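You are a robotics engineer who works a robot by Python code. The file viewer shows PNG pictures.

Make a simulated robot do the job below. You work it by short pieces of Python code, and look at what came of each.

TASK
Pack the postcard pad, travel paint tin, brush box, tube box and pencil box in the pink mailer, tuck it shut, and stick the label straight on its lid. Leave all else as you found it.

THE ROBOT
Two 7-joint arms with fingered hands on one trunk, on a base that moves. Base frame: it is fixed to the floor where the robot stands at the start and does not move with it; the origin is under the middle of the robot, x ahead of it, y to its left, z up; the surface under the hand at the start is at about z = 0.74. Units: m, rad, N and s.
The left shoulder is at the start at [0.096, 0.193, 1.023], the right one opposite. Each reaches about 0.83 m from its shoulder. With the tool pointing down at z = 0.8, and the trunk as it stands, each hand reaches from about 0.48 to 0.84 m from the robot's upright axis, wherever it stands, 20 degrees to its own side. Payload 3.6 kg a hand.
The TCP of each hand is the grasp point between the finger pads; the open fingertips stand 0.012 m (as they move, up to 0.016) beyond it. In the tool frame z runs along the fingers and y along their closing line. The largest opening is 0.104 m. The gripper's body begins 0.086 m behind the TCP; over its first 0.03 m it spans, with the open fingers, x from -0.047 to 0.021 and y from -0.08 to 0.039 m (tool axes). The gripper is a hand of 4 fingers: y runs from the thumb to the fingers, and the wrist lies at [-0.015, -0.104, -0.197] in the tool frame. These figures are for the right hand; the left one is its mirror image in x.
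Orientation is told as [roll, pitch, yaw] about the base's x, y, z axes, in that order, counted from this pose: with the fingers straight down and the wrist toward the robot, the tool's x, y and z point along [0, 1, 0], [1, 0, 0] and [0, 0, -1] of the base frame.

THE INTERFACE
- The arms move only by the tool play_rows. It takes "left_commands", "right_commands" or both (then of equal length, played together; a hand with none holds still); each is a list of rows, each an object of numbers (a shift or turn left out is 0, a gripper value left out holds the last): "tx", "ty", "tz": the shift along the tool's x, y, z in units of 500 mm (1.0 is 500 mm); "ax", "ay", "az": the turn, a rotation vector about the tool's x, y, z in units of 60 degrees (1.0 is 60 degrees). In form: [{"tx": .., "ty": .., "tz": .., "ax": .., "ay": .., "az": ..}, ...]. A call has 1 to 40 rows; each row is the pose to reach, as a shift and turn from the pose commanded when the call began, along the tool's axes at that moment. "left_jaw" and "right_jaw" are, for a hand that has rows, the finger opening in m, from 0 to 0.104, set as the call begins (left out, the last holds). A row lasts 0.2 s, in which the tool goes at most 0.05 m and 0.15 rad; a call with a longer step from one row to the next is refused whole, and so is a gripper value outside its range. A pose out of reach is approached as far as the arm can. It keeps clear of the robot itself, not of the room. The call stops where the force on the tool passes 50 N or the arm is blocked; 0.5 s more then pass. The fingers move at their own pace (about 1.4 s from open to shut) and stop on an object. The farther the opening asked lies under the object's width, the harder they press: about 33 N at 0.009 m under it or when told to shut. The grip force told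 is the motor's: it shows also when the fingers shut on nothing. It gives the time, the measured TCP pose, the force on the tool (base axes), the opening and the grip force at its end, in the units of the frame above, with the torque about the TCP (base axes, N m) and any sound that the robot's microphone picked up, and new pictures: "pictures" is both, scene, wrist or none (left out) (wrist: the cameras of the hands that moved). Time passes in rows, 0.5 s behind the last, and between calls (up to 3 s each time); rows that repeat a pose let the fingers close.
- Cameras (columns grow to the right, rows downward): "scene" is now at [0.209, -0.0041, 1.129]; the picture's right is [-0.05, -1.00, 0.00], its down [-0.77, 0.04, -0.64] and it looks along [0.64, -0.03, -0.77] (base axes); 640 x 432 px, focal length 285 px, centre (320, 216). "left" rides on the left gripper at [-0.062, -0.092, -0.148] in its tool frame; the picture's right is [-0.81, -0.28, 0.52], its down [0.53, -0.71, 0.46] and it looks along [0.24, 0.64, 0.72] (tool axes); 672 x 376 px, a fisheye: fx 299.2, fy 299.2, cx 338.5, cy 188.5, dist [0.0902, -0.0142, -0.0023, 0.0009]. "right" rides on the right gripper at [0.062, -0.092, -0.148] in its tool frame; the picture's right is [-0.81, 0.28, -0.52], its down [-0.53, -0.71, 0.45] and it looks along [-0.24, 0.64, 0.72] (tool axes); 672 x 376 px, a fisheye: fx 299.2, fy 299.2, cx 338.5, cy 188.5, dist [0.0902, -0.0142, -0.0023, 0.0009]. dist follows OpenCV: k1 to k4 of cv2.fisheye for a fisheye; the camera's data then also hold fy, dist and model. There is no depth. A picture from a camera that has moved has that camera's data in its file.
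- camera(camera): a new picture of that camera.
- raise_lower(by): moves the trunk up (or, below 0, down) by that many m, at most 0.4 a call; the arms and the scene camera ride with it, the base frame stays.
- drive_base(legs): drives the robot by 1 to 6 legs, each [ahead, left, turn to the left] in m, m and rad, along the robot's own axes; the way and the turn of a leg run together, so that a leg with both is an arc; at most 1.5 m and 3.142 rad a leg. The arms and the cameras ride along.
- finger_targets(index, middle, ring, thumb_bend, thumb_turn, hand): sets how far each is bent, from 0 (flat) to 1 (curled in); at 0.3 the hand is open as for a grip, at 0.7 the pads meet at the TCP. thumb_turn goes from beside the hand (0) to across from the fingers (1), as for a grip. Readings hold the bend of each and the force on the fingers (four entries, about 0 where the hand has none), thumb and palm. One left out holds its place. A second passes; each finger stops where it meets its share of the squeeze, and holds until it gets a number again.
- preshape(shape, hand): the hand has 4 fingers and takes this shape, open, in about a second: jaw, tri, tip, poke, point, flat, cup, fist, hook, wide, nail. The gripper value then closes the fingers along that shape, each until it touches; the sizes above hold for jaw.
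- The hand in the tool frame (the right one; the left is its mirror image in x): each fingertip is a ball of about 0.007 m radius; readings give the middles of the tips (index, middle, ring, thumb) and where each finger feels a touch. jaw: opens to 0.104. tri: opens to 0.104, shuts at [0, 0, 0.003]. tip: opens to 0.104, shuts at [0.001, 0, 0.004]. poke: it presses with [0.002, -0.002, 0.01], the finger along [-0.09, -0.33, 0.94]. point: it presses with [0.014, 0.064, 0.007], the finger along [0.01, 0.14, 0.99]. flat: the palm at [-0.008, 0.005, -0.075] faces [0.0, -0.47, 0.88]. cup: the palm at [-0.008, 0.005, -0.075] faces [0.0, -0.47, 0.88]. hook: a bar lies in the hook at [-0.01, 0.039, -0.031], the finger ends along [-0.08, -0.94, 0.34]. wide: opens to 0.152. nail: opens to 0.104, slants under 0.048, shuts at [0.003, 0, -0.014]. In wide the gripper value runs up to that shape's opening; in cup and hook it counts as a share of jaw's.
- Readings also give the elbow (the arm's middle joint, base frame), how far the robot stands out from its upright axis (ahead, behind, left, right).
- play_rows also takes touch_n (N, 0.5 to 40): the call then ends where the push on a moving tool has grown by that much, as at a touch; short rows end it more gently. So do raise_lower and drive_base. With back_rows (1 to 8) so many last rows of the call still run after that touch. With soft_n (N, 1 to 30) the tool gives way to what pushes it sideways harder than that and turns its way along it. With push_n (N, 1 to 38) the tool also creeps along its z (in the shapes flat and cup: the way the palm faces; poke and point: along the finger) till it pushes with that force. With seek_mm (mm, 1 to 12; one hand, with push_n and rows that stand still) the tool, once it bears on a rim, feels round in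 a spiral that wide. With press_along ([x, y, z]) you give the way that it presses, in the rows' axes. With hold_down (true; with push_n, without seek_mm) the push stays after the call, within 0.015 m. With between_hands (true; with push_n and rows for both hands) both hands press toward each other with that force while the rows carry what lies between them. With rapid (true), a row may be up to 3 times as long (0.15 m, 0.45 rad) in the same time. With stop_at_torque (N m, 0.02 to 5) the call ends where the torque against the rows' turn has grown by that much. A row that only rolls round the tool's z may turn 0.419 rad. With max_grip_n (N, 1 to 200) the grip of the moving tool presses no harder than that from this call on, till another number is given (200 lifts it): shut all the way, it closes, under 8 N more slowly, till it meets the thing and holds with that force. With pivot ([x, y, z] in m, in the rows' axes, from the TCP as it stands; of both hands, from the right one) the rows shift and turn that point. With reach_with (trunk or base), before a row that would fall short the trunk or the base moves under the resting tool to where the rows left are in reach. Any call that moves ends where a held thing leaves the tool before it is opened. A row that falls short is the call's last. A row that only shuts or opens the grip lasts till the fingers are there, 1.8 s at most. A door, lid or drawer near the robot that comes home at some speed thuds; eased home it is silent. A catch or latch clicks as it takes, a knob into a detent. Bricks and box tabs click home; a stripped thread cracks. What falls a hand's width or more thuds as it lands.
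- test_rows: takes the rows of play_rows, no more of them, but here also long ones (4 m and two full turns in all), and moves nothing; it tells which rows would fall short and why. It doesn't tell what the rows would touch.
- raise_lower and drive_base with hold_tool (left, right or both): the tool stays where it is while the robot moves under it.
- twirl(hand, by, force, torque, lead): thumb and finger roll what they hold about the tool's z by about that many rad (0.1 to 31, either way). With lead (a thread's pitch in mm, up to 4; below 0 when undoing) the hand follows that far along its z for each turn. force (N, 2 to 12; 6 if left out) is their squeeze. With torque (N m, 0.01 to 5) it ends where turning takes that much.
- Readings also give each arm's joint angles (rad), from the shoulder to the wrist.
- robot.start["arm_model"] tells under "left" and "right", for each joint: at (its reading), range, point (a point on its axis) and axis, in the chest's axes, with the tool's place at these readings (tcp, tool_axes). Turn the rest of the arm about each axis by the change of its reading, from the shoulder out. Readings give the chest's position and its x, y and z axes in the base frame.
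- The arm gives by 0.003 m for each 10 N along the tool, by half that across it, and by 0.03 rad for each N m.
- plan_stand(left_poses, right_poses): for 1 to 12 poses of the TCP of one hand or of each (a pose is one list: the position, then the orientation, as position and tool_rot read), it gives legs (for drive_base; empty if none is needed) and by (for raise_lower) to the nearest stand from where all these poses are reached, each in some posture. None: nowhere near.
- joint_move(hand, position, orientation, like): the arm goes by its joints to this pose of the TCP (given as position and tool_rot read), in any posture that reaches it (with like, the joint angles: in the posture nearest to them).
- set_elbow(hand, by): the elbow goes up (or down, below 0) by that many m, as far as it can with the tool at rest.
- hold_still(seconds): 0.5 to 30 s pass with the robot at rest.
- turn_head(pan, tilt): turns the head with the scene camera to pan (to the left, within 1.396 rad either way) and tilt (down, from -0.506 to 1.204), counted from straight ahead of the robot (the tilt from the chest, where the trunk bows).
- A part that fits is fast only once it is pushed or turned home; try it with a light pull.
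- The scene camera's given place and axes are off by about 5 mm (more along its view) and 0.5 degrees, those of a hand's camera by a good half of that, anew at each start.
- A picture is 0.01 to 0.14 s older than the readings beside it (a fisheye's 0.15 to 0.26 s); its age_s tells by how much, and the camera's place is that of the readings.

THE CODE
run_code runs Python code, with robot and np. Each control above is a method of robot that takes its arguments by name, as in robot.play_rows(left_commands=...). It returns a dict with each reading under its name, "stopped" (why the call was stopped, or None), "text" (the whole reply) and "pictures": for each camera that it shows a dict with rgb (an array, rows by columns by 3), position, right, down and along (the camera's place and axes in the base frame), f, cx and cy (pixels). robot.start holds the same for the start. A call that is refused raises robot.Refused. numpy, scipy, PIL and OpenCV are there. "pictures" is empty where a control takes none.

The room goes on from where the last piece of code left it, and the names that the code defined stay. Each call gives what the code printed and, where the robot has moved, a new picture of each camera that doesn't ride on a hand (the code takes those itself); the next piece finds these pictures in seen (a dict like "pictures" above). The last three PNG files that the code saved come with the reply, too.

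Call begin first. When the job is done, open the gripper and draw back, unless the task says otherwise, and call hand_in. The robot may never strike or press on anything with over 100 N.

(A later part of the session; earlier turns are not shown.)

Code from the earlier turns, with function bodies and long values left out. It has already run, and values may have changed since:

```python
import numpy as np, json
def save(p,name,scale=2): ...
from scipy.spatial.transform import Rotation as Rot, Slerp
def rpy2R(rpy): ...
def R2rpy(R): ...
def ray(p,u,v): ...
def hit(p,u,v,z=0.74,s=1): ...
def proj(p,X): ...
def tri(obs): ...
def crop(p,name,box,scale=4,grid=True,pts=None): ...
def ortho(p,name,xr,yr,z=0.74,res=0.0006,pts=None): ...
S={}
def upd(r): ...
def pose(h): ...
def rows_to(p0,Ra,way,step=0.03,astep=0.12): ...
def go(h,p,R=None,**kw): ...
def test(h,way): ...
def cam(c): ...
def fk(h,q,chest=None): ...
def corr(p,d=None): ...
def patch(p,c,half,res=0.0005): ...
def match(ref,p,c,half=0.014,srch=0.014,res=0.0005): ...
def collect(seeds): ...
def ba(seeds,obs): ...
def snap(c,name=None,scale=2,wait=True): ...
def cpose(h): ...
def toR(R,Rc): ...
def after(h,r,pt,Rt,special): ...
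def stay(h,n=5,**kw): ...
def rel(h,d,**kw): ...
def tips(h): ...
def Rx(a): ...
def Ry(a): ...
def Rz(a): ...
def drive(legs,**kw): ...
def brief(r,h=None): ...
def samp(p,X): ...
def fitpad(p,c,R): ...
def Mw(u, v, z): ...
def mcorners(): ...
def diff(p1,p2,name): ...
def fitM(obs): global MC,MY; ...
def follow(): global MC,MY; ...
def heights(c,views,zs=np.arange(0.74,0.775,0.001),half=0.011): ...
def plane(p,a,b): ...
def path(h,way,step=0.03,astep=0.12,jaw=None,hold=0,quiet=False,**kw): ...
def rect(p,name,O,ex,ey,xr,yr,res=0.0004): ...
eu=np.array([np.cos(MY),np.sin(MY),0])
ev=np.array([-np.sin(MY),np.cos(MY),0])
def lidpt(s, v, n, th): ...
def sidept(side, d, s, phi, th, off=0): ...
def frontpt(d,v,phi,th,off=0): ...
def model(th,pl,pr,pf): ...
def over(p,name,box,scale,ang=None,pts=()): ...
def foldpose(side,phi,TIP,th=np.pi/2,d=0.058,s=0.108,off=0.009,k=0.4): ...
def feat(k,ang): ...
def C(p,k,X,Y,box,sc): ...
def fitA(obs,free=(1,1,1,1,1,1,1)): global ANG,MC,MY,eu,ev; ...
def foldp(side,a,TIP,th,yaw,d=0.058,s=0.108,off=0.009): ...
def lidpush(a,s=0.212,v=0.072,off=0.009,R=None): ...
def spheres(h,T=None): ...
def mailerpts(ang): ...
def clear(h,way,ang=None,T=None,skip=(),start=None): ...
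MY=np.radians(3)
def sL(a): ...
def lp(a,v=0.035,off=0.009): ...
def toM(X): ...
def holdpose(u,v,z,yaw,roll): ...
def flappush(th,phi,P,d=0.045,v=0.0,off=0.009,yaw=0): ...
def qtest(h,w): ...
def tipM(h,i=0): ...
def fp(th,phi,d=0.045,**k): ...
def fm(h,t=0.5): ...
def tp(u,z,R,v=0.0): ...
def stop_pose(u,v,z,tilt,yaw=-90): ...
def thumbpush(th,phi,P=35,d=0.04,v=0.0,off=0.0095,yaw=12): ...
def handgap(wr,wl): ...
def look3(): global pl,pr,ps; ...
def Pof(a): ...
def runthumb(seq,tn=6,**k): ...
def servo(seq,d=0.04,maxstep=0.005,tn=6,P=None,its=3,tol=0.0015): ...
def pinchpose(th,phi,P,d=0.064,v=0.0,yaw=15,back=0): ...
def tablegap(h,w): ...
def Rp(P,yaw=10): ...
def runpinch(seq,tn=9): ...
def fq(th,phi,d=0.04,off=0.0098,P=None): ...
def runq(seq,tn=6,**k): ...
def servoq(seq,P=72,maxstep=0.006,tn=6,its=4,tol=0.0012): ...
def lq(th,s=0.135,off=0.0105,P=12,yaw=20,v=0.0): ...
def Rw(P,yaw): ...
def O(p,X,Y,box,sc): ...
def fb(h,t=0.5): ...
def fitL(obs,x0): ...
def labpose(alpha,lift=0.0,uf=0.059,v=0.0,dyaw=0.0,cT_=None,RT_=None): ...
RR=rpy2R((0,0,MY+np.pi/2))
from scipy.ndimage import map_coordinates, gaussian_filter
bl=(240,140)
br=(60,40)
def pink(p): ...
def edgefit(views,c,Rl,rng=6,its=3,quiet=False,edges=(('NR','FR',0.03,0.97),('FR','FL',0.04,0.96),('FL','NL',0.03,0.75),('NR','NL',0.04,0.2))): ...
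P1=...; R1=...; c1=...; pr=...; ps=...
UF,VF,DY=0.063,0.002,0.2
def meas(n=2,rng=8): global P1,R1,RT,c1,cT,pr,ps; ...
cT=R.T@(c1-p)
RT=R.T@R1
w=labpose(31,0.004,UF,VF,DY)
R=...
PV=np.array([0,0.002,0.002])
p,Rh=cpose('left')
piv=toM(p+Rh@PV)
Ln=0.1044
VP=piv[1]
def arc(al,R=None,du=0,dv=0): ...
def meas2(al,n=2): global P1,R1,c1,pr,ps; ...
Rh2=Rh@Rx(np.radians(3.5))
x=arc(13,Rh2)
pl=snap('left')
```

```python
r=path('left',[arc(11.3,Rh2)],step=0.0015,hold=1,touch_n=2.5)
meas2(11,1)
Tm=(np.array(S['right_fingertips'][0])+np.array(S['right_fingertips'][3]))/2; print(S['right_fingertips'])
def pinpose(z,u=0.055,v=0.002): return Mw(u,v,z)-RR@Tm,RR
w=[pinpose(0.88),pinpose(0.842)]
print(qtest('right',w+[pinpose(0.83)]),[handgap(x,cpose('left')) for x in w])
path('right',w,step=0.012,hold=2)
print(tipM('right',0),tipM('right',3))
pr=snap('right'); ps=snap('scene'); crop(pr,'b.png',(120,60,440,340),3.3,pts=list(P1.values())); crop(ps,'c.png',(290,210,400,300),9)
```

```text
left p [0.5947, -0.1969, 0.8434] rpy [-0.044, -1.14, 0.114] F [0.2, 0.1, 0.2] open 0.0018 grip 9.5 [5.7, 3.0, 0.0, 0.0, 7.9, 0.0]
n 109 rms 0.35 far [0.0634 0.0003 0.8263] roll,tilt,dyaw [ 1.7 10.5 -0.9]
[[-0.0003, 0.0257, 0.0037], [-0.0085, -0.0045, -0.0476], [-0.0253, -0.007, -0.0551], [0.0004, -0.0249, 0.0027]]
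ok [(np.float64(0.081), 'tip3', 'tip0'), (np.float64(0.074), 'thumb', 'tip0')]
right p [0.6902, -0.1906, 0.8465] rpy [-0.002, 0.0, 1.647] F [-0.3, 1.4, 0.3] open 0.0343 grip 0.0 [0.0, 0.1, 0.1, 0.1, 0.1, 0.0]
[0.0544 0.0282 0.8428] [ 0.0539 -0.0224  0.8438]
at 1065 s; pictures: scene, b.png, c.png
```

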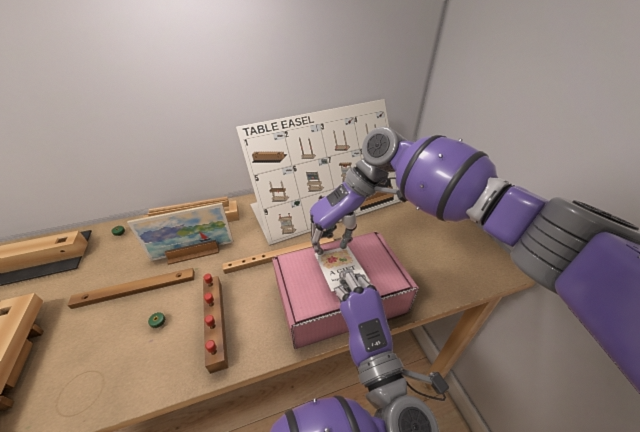

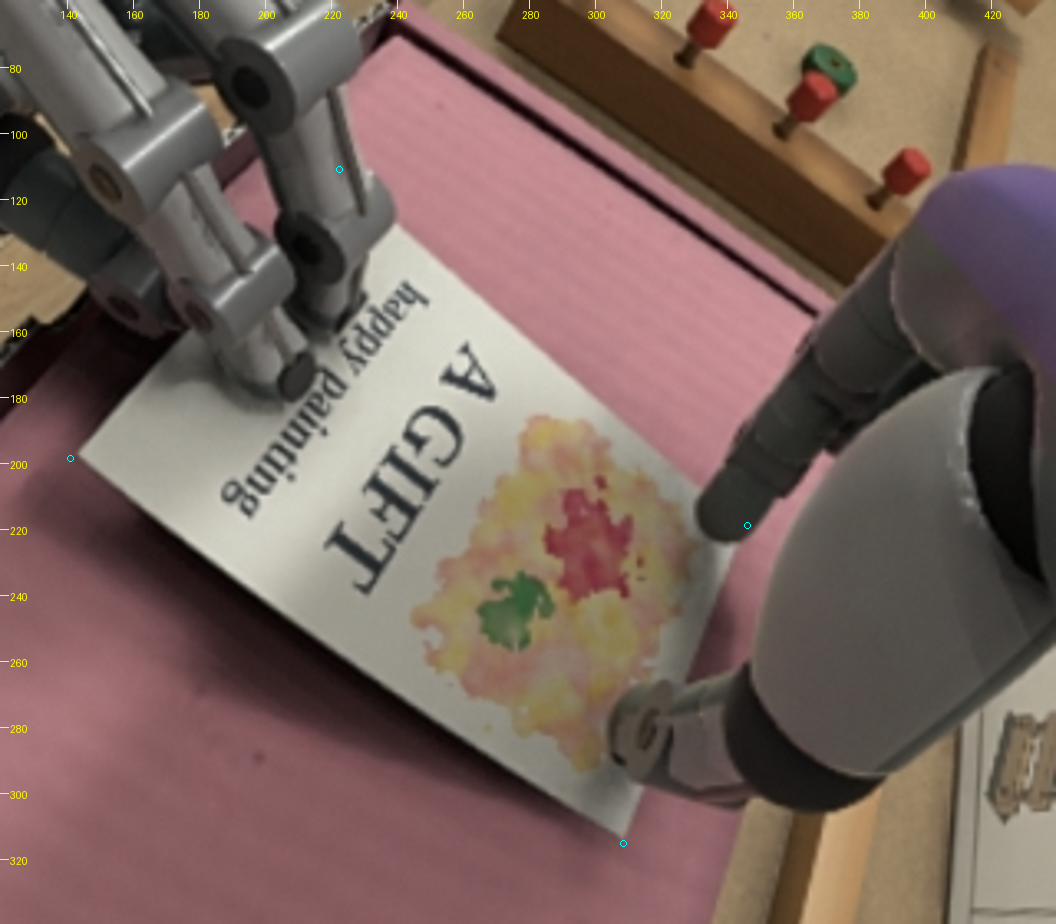

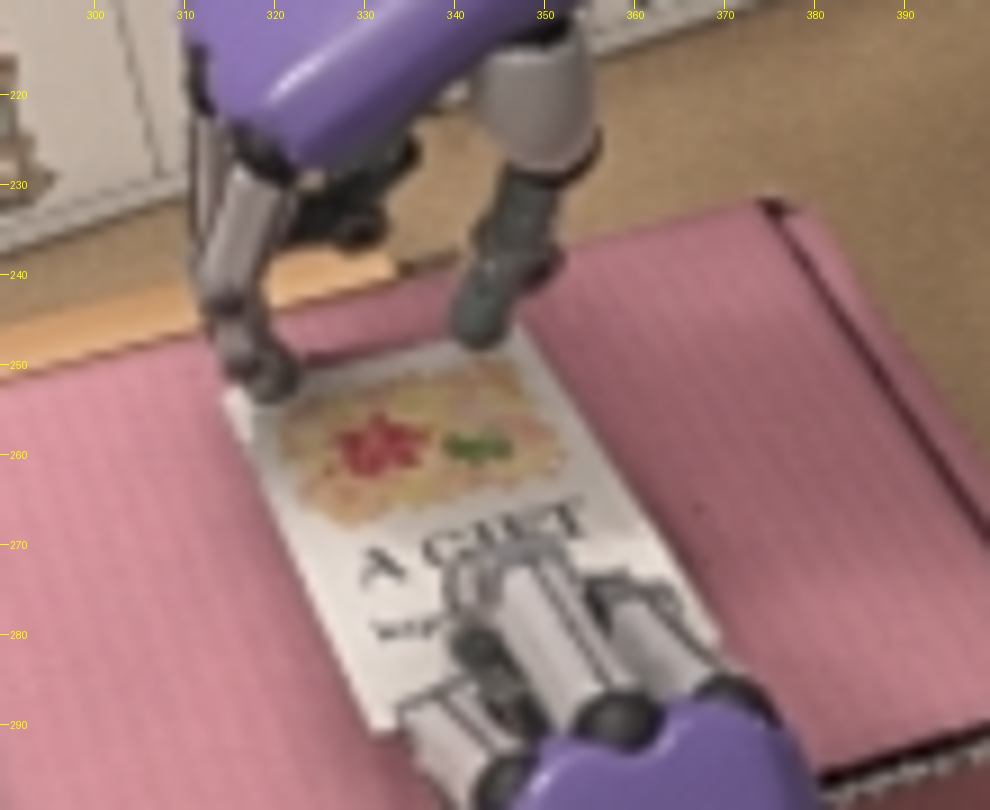

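```python
br=(120,60)
a=hit(pr,*O(pr,402,36,br,3.3)[1:],0.8215); b=hit(pr,*O(pr,812,318,br,3.3)[1:],0.823); d=b-a; print('lid left edge',np.degrees(np.arctan2(d[1],d[0])).round(1),toM(a),toM(b))
E2=(('NR','FR',0.03,0.97),('FR','FL',0.03,0.15),('FR','FL',0.45,0.8),('FL','NL',0.15,0.8),('NR','NL',0.04,0.3))
c1,R1,P1=edgefit([pr],c1,R1,rng=6,edges=E2); c1,R1,P1=edgefit([pr,ps],c1,R1,rng=6,edges=E2)
dy=np.degrees(Rot.from_matrix(R1).as_euler('xyz')[2]-MY)
if abs(dy-0.2)<1.3:
    r=path('right',[pinpose(0.8335)],step=0.0012,hold=2,touch_n=2.5)
    print(fb('right'),S['right_finger forces'],tipM('right',0),tipM('right',3))
    pr=snap('right'); ps=snap('scene'); c1,R1,P1=edgefit([pr,ps],c1,R1,rng=6,edges=E2)
    crop(pr,'b.png',(120,60,440,340),3.3,pts=list(P1.values()))
```

```text
lid left edge 3.9 [-0.0698  0.1156  0.8215] [0.0644 0.1152 0.823 ]
n 49 rms 0.28 far [0.0633 0.0004 0.8258] roll,tilt,dyaw [ 1.  10.9 -1. ]
n 84 rms 0.35 far [0.0633 0.0004 0.8258] roll,tilt,dyaw [ 0.8 10.9 -1. ]
right p [0.692, -0.1923, 0.8412] rpy [-0.002, 0.0, 1.647] F [0.3, 0.5, 0.5] open 0.0379 grip 0.0 [0.1, 0.0, 0.0, 0.1, 0.0, 0.0]
   >> ["stopped in row 7 (right hand): the force on the tool changed by as much as was asked; the commanded pose now lies on the row's line, as far along as the tool got"]
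[ 0.   0.3 -0.2] [0.0, 0.1, 0.0, 0.0, 0.0, 0.0] [0.0561 0.0264 0.8377] [ 0.0557 -0.0242  0.8387]
n 76 rms 0.48 far [ 0.0645 -0.0012  0.8263] roll,tilt,dyaw [ 1.1 10.1 -1.3]
at 1068 s; pictures: scene, b.png
```

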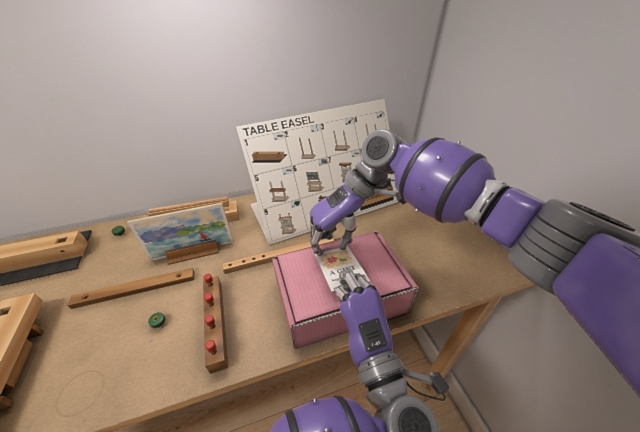

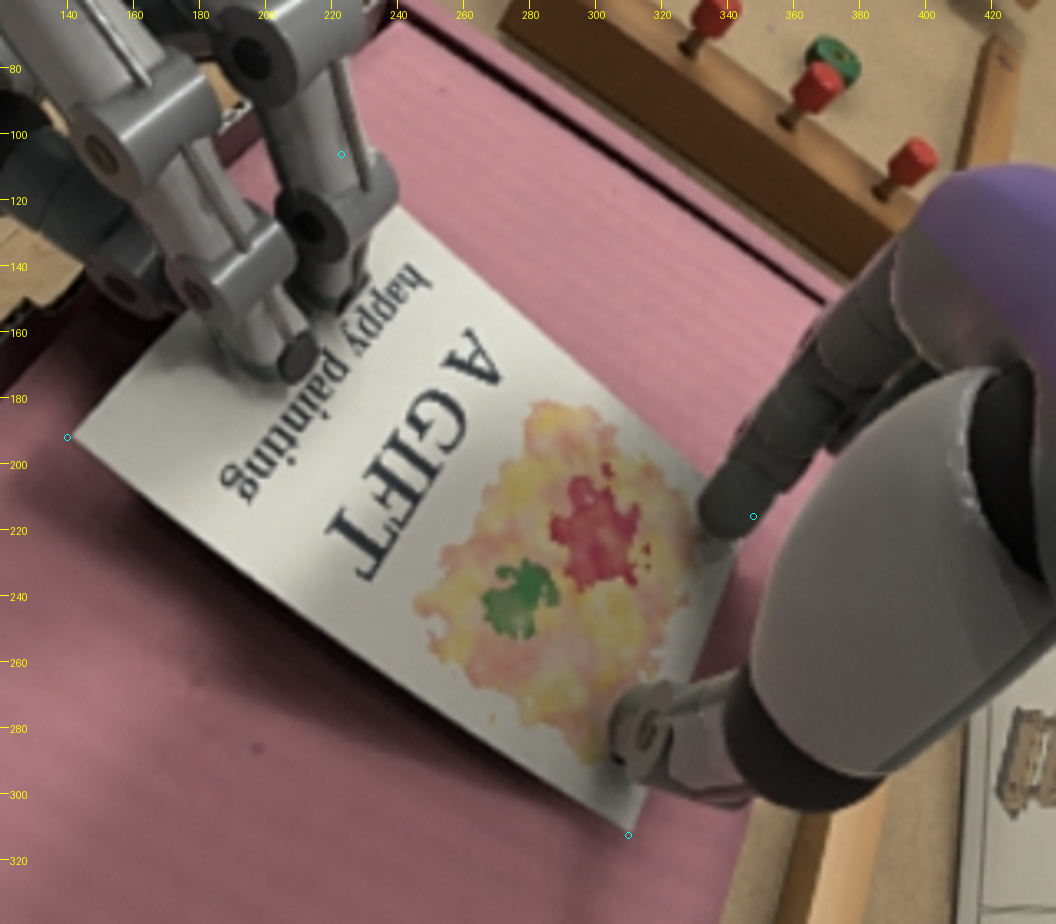

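```python
p,R=cpose('left')
path('left',[(p-0.002*ev,Rz(np.radians(1.0))@R)],step=0.001,hold=1)
pr=snap('right'); ps=snap('scene'); c1,R1,P1=edgefit([pr,ps],c1,R1,rng=6,edges=E2)
dy=np.degrees(Rot.from_matrix(R1).as_euler('xyz')[2]-MY)
if abs(dy)<1.0:
    r=stay('right',10,push_n=3,hold_down=True)
    print(fb('right'),S['right_finger forces'],tipM('right',0),tipM('right',3),S['right_touch'])
    pr=snap('right'); ps=snap('scene'); c1,R1,P1=edgefit([pr,ps],c1,R1,rng=6,edges=E2)
crop(pr,'b.png',(120,60,440,340),3.3,pts=list(P1.values()))
```

```text
left p [0.5953, -0.1992, 0.844] rpy [-0.046, -1.144, 0.135] F [-1.0, -0.7, 0.3] open 0.0017 grip 10.4 [5.7, 2.9, 0.1, 0.1, 8.1, 0.1]
n 70 rms 0.43 far [ 0.0645 -0.0015  0.8263] roll,tilt,dyaw [ 0.8 10.4 -0.2]
right p [0.6925, -0.1919, 0.841] rpy [-0.007, -0.004, 1.644] F [0.2, -1.2, 4.4] open 0.0387 grip 0.1 [3.1, 0.0, 0.0, 0.1, 1.4, 0.1]
[ 0.  -0.7  4.3] [1.5, 0.0, 0.1, 0.1, 0.8, 0.0] [0.0565 0.0275 0.8367] [ 0.056  -0.0259  0.8378] [[0.0022, 0.0285, 0.0126], None, None, [0.0046, -0.0301, 0.0117]]
n 78 rms 0.45 far [ 0.0647 -0.0012  0.826 ] roll,tilt,dyaw [ 0.8 10.9 -0.1]
at 1073 s; pictures: scene, b.png
```

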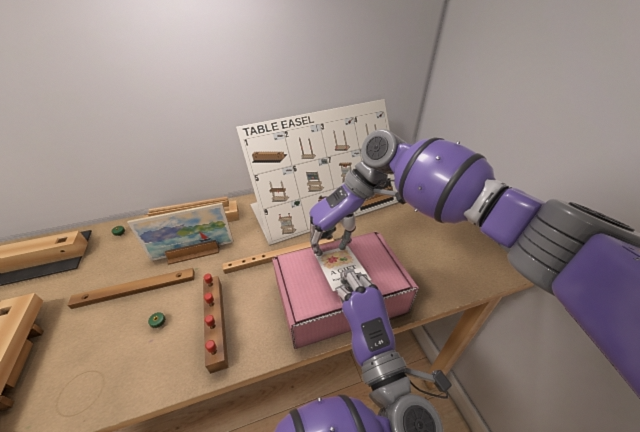

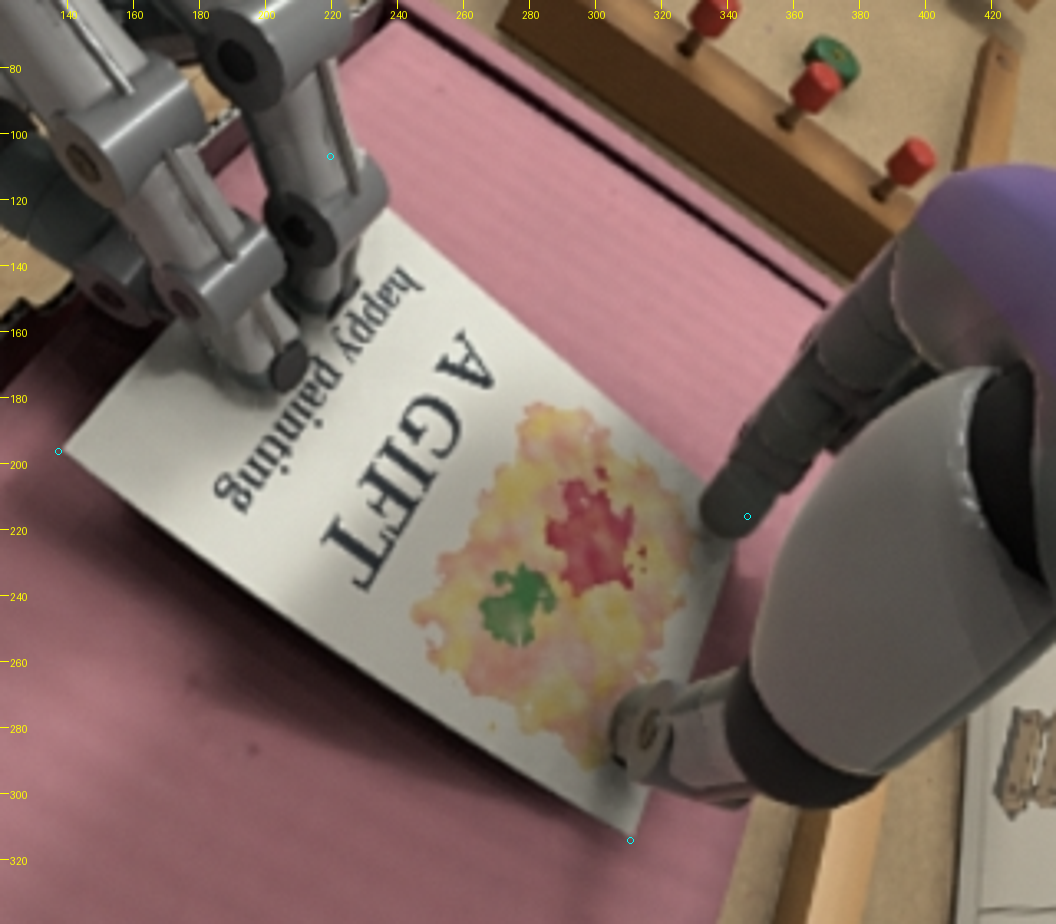

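```python
print(S['left_bend'])
r=robot.finger_targets(index=0.52,middle=0.52,hand='left'); upd(r)
print(S['left_bend'],S['left_fingertips'],S['left_finger forces'],S['right_finger forces'])
pr=snap('right'); ps=snap('scene'); c1,R1,P1=edgefit([pr,ps],c1,R1,rng=6,edges=E2); crop(pr,'a.png',(120,60,440,340),3.3)
p,R=cpose('left')
r=path('left',[(p-0.03*eu,R)],step=0.0015,hold=1)
print(S['left_finger forces'],S['right_finger forces'])
pr=snap('right'); ps=snap('scene')
R1=Rz(MY); c1=Mw(0.0077,-0.001,0.8245); c1,R1,P1=edgefit([pr,ps],c1,R1,rng=9,edges=E2)
crop(pr,'b.png',(100,60,420,340),3.3,pts=list(P1.values())); crop(ps,'c.png',(260,210,430,370),6)
```

```text
[0.69, 0.69, 1.0, 0.71, 1.0]
[0.61, 0.62, 1.0, 0.71, 1.0] [[-0.0103, 0.0183, 0.0039], [0.0081, 0.0194, 0.002], [0.0254, -0.0055, -0.065], [0.0007, -0.0032, 0.0017]] [0.0, 0.1, 0.0, 0.0, 0.3, 0.0] [2.4, 0.1, 0.0, 0.1, 0.6, 0.1]
n 73 rms 0.45 far [ 0.0644 -0.0013  0.8262] roll,tilt,dyaw [ 0.6 11.5  0. ]
left p [0.5648, -0.2002, 0.8432] rpy [-0.044, -1.142, 0.131] F [-0.2, -0.4, 0.8] open 0.019 grip 0.1 [0.1, 0.0, 0.0, 0.0, 0.0, 0.0]
[0.1, 0.0, 0.0, 0.0, 0.0, 0.0] [2.6, 0.0, 0.1, 0.1, 0.4, 0.0]
n 79 rms 0.26 far [0.0638 0.0001 0.825 ] roll,tilt,dyaw [-0.1 -0.6 -1.1]
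at 1080 s; pictures: scene, a.png, b.png, c.png
```

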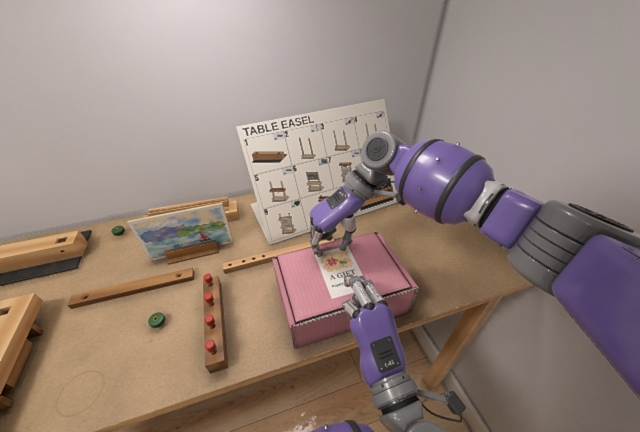

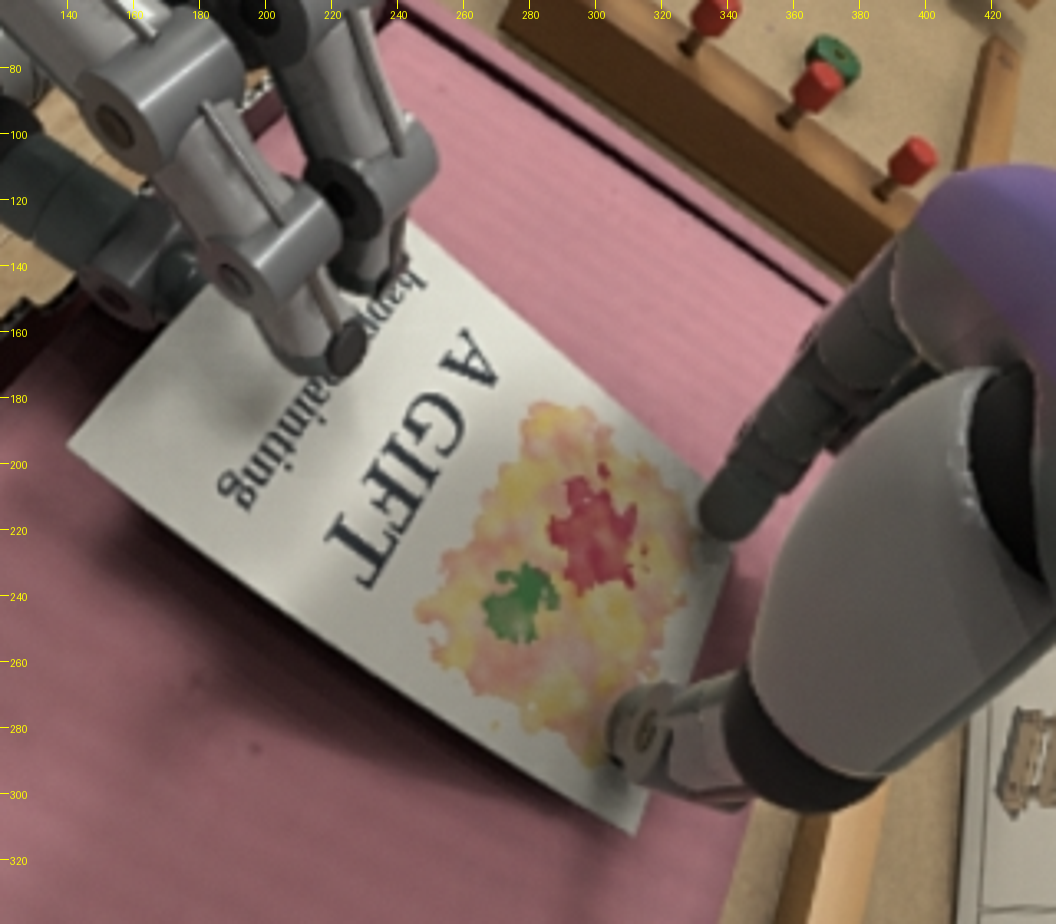

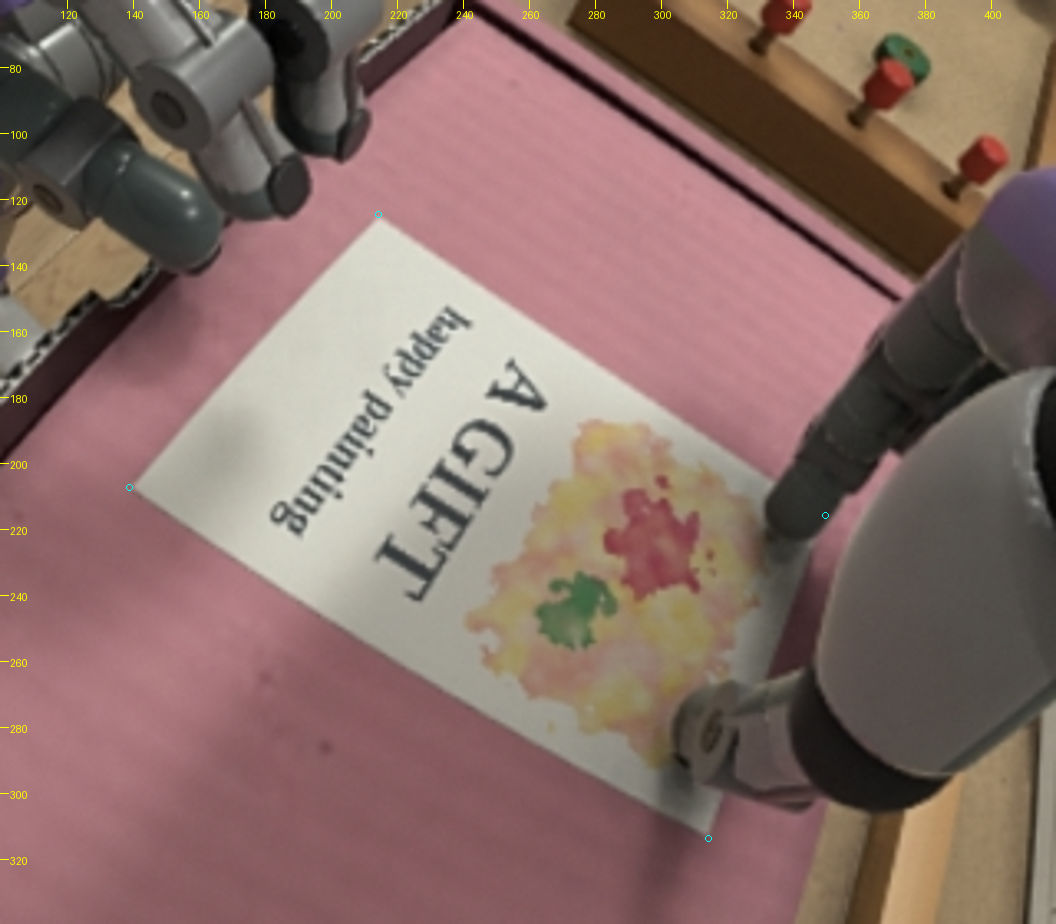

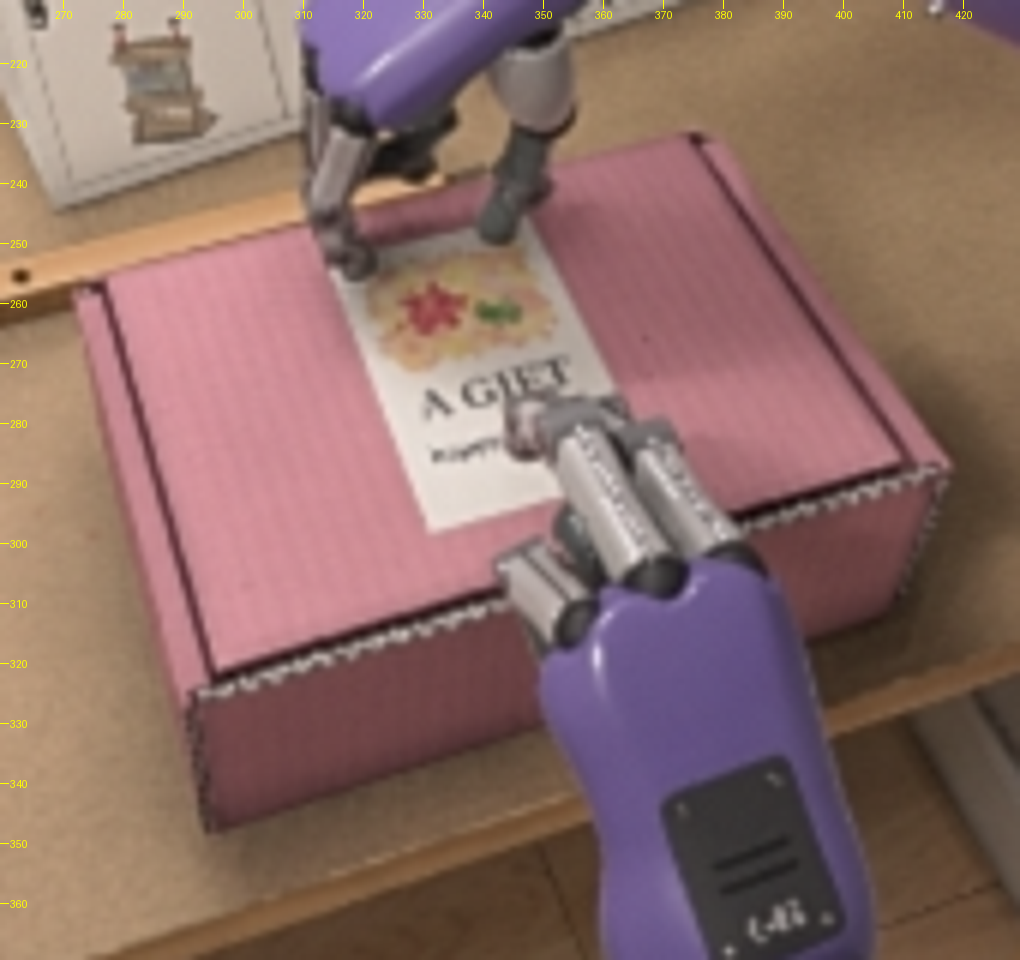

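```python
def snd(r): return [l for l in r['text'].split('\n') if any(k in l for k in('sound','click','thud','crack','heard'))]
p,R=cpose('left')
w=[(p-0.01*eu+np.array([0,0,0.03]),R),(np.array([0.57,0.0,0.93]),Rw(55,0)),(np.array([0.58,0.22,0.96]),Rw(25,0))]
q=qtest('left',w); print(q)
r=stay('right',12,push_n=10); print(snd(r),tipM('right',0),tipM('right',3))
path('left',w,step=0.025)
rel('right',(0,0,0.014),step=0.004,quiet=True)
def pressat(u,v=0.001,F=10,zs=0.8375):
    global Tm
    Tm=(np.array(S['right_fingertips'][0])+np.array(S['right_fingertips'][3]))/2
    path('right',[pinpose(0.845,u,v),pinpose(zs,u,v)],step=0.01,quiet=True)
    r=stay('right',14,push_n=F,quiet=True)
    print(u,v,'F',S['right_force'],S['right_finger forces'],tipM('right',0),tipM('right',3),snd(r),r['stopped'])
    rel('right',(0,0,0.014),step=0.004,quiet=True)
for u in (0.03,0.007):
    pressat(u,zs=0.836)
pr=snap('right'); ps=snap('scene'); c1,R1,P1=edgefit([pr,ps],c1,R1,rng=6,edges=E2)
crop(pr,'b.png',(100,60,420,340),3.3,pts=list(P1.values())); crop(ps,'c.png',(260,210,430,370),6)
```

```text
left hand would fall short: row 8, 9, 10, 11 (row 8: joint 4 at its end (1 is at the shoulder); short by 0.034 m and 0.07 rad; the last pose is in reach with the trunk moved by 0.05 m; with reach_with the robot looks for a place from which the rows are in reac
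right p [0.6917, -0.1914, 0.8385] rpy [-0.007, 0.002, 1.642] F [0.0, -1.5, 11.7] open 0.0339 grip 0.1 [2.6, 0.0, 0.0, 0.1, 9.6, 0.0]
[] [0.0562 0.0272 0.8341] [ 0.0562 -0.0233  0.8336]
left p [0.5725, 0.0554, 0.9365] rpy [0.001, -0.835, -0.006] F [-0.3, 0.4, -0.2] open 0.0189 grip 0.0 [0.0, 0.1, 0.0, 0.1, 0.0, 0.0]
   >> ['left hand out of reach, approached as far as the arm can: row 14 (row 14: joint 4 at its end (1 is at the shoulder); short by 0.019 m and 0.052 rad)']
0.03 0.001 F [0.7, 0.4, 9.4] [3.1, 0.0, 0.0, 0.0, 6.3, 0.0] [0.0303 0.0257 0.832 ] [ 0.0306 -0.0254  0.8336] [] None
0.007 0.001 F [-1.3, -1.7, 11.6] [4.4, 0.0, 0.0, 0.0, 6.5, 0.0] [0.0052 0.0262 0.8319] [ 0.0052 -0.025   0.8335] [] None
n 69 rms 0.32 far [0.0633 0.0003 0.8255] roll,tilt,dyaw [-0.4 -0.2 -1. ]
at 1100 s; pictures: scene, b.png, c.png
```

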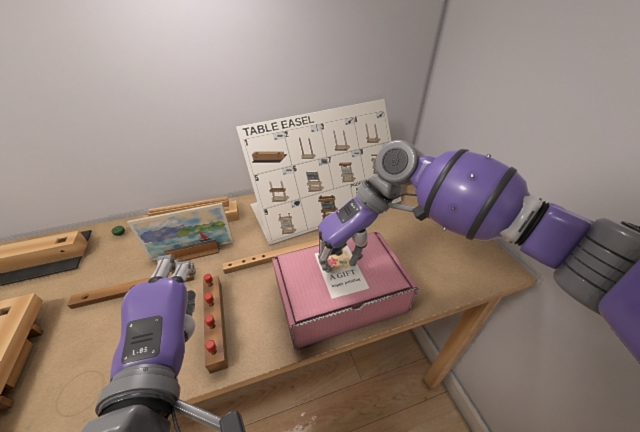

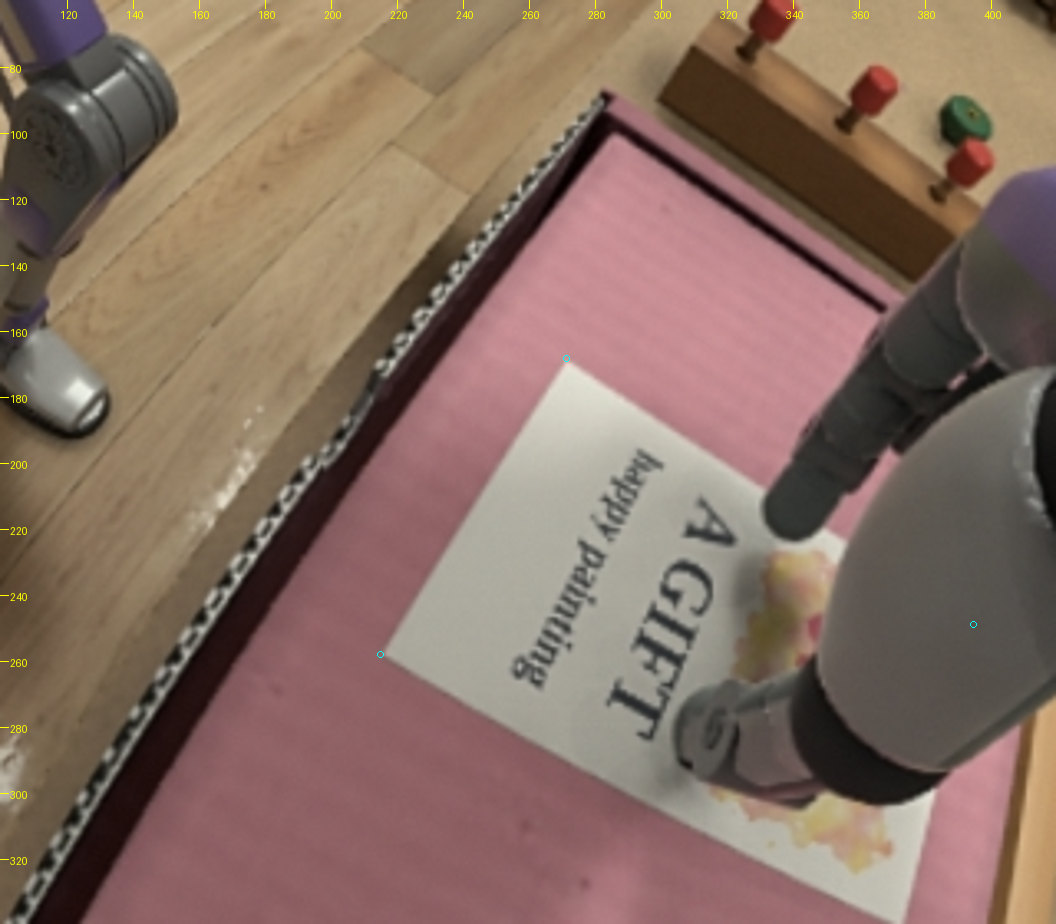

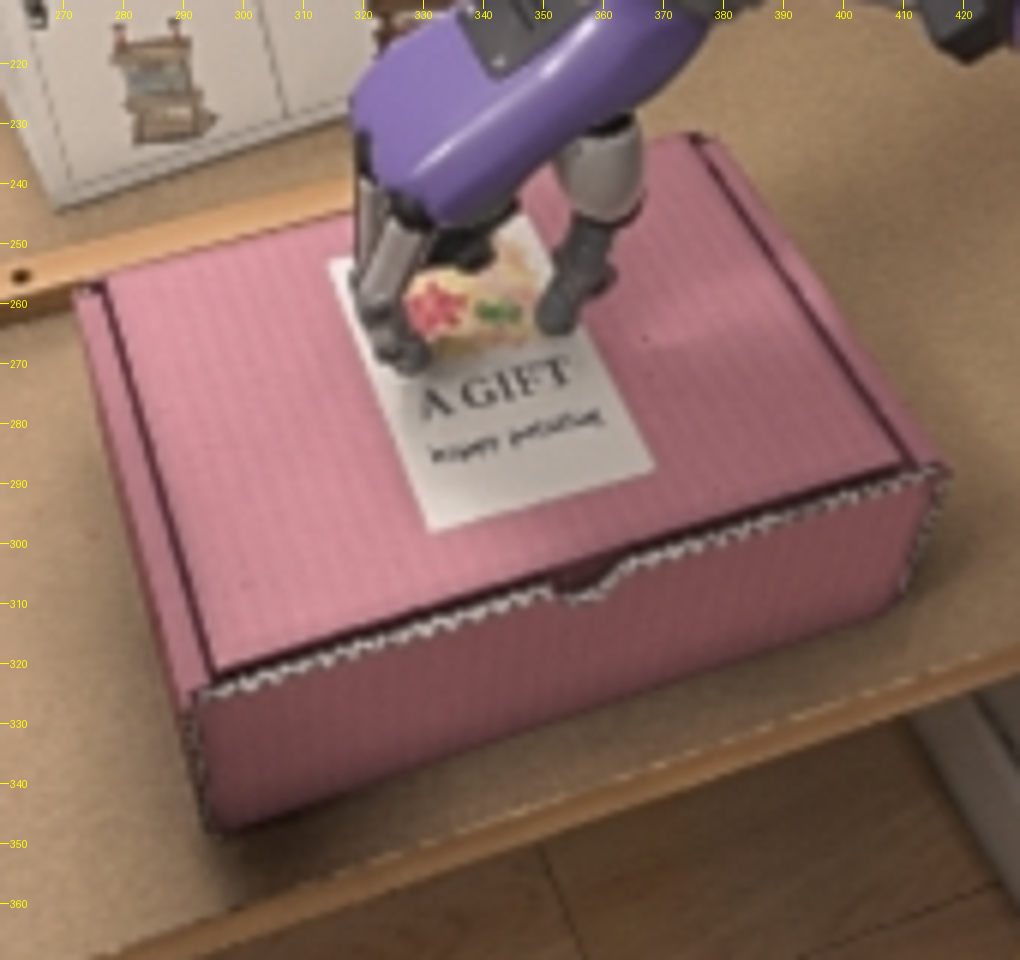

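```python
w=[(np.array([0.66,0.12,0.93]),Rw(30,-10)),(np.array([0.64,0.27,0.95]),Rw(5,-10))]
q=qtest('left',w); print(q)
if q=='ok': path('left',w,step=0.025)
for u in (-0.018,-0.042):
    pressat(u,zs=0.8345)
stay('right',5,jaw=0.004)
for u in (-0.042,-0.018,0.007,0.031,0.055):
    pressat(u,zs=0.835)
path('right',[pinpose(0.90,0.085,-0.03)],step=0.015,hold=1)
pr=snap('right'); ps=snap('scene'); c1,R1,P1=edgefit([pr,ps],c1,R1,rng=6)
crop(pr,'b.png',(60,40,380,376),3,pts=list(P1.values())); crop(ps,'c.png',(260,210,430,370),6)
```

```text
ok
left p [0.6417, 0.2719, 0.9481] rpy [-0.008, -0.083, -0.174] F [0.5, -1.1, 0.3] open 0.0189 grip 0.0 [0.1, 0.0, 0.0, 0.1, 0.0, 0.0]
-0.018 0.001 F [0.1, -0.4, 10.0] [6.5, 0.1, 0.0, 0.0, 3.4, 0.0] [-0.0174  0.0262  0.8318] [-0.0179 -0.0239  0.8327] [] None
-0.042 0.001 F [-0.8, -0.6, 9.8] [8.2, 0.1, 0.0, 0.0, 1.5, 0.0] [-0.0429  0.025   0.8287] [-0.0424 -0.0253  0.8307] [] None
right p [0.5953, -0.2003, 0.8426] rpy [0.004, 0.012, 1.648] F [1.0, 1.1, 0.0] open 0.0043 grip 0.1 [0.1, 0.0, 0.0, 0.1, 0.0, 0.0]
-0.042 0.001 F [-0.8, 0.7, 9.9] [4.9, 0.1, 0.1, 0.1, 5.6, 0.0] [-0.0427  0.0115  0.831 ] [-0.0426 -0.0081  0.8321] [] None
-0.018 0.001 F [1.4, -0.1, 11.0] [7.1, 0.0, 0.0, 0.0, 4.1, 0.0] [-0.0162  0.0108  0.8328] [-0.0155 -0.0079  0.834 ] [] None
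0.007 0.001 F [-0.1, 0.3, 9.5] [8.7, 0.0, 0.0, 0.0, 0.6, 0.0] [0.0065 0.0079 0.8322] [ 0.0085 -0.0111  0.8332] [] None
0.031 0.001 F [-0.8, 0.2, 7.0] [6.0, 0.1, 0.1, 0.0, 1.6, 0.1] [0.0297 0.0114 0.8328] [ 0.0302 -0.0098  0.8338] [] None
0.055 0.001 F [2.1, 0.7, 8.8] [3.9, 0.0, 0.0, 0.0, 4.6, 0.1] [0.0551 0.0109 0.8324] [ 0.056  -0.0079  0.8336] [] None
right p [0.7228, -0.2209, 0.8989] rpy [0.003, 0.001, 1.637] F [-0.2, 0.1, 0.3] open 0.0059 grip 0.0 [0.0, 0.0, 0.1, 0.0, 0.0, 0.0]
n 107 rms 0.27 far [0.0661 0.0006 0.8245] roll,tilt,dyaw [ 0.4  0.7 -0.6]
at 1147 s; pictures: scene, b.png, c.png
```

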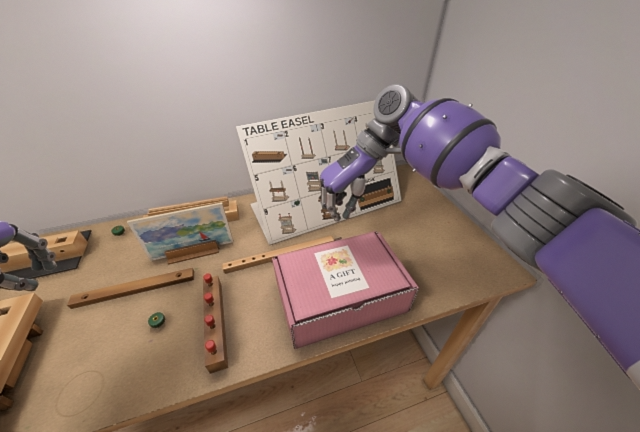

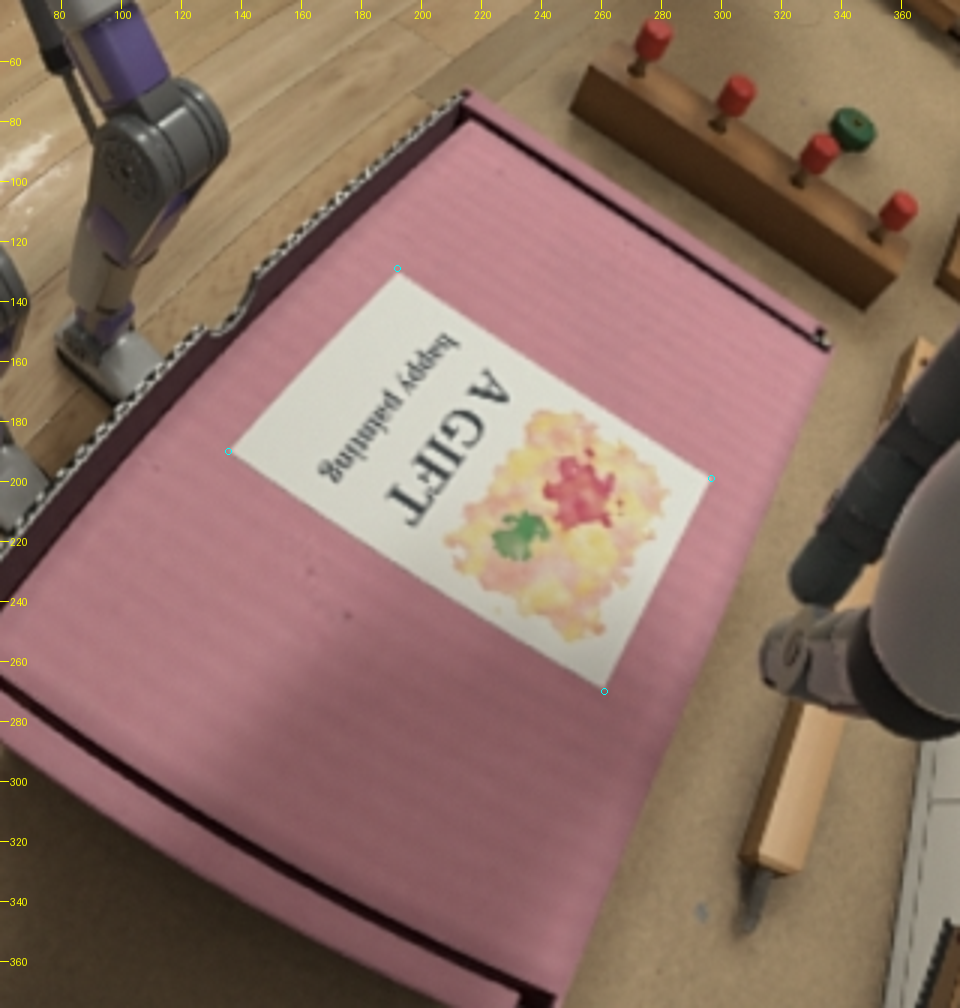

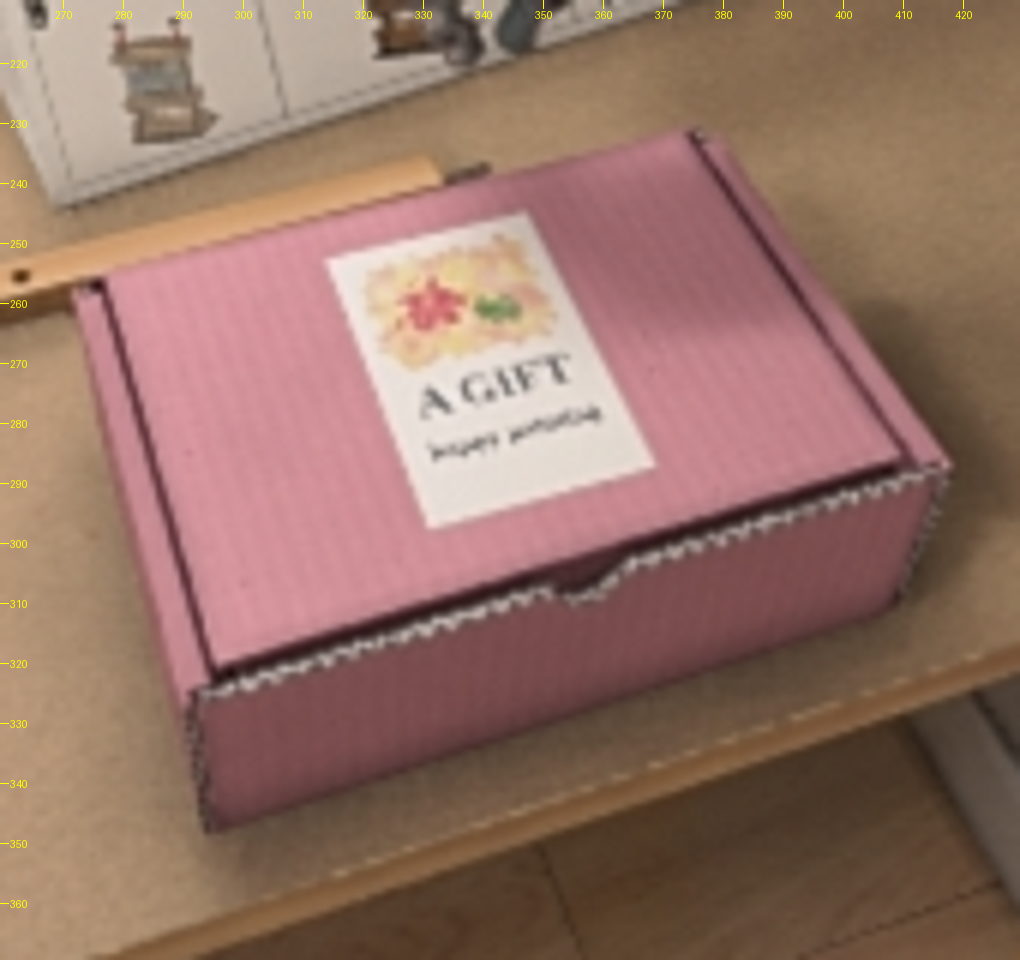

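```python
from PIL import Image
def frontgap(p,v):
    # height of the lid's front edge, from the colour step along a vertical line at the crease
    zs=np.arange(0.812,0.842,0.00025); q=np.array([proj(p,Mw(-0.0712,v,z)) for z in zs]); a=np.asarray(p['rgb']).astype(float).sum(2)
    f=map_coordinates(a,[q[:,1],q[:,0]],order=1); g=f[6:]-f[:-6]; return zs[g.argmax()+3]
ims=[]
for t in (0,5,10,20):
    if t: upd(robot.hold_still(seconds=t))
    ps=snap('scene'); pr=snap('right',wait=False)
    print(S['clock'],[round(frontgap(ps,v),4) for v in (-0.08,-0.05,0.05,0.08)],end=' '); c1,R1,P1=edgefit([pr,ps],c1,R1,rng=5)
crop(ps,'c.png',(260,210,430,370),6); crop(pr,'b.png',(60,40,380,376),3)
```

```text
1147.1 [np.float64(0.8205), np.float64(0.8215), np.float64(0.8242), np.float64(0.8222)] n 105 rms 0.26 far [0.0661 0.0007 0.8244] roll,tilt,dyaw [ 0.4  0.8 -0.6]
1152.1 [np.float64(0.8205), np.float64(0.8217), np.float64(0.8242), np.float64(0.8222)] n 108 rms 0.29 far [0.066  0.0005 0.8246] roll,tilt,dyaw [ 0.3  0.7 -0.6]
1162.1 [np.float64(0.8205), np.float64(0.8232), np.float64(0.8242), np.float64(0.8222)] n 107 rms 0.30 far [0.066  0.0005 0.8247] roll,tilt,dyaw [ 0.3  0.5 -0.7]
1182.1 [np.float64(0.8205), np.float64(0.8217), np.float64(0.8242), np.float64(0.8222)] n 106 rms 0.27 far [0.0659 0.0005 0.8247] roll,tilt,dyaw [ 0.3  0.7 -0.7]
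at 1182 s; pictures: scene, c.png, b.png
```

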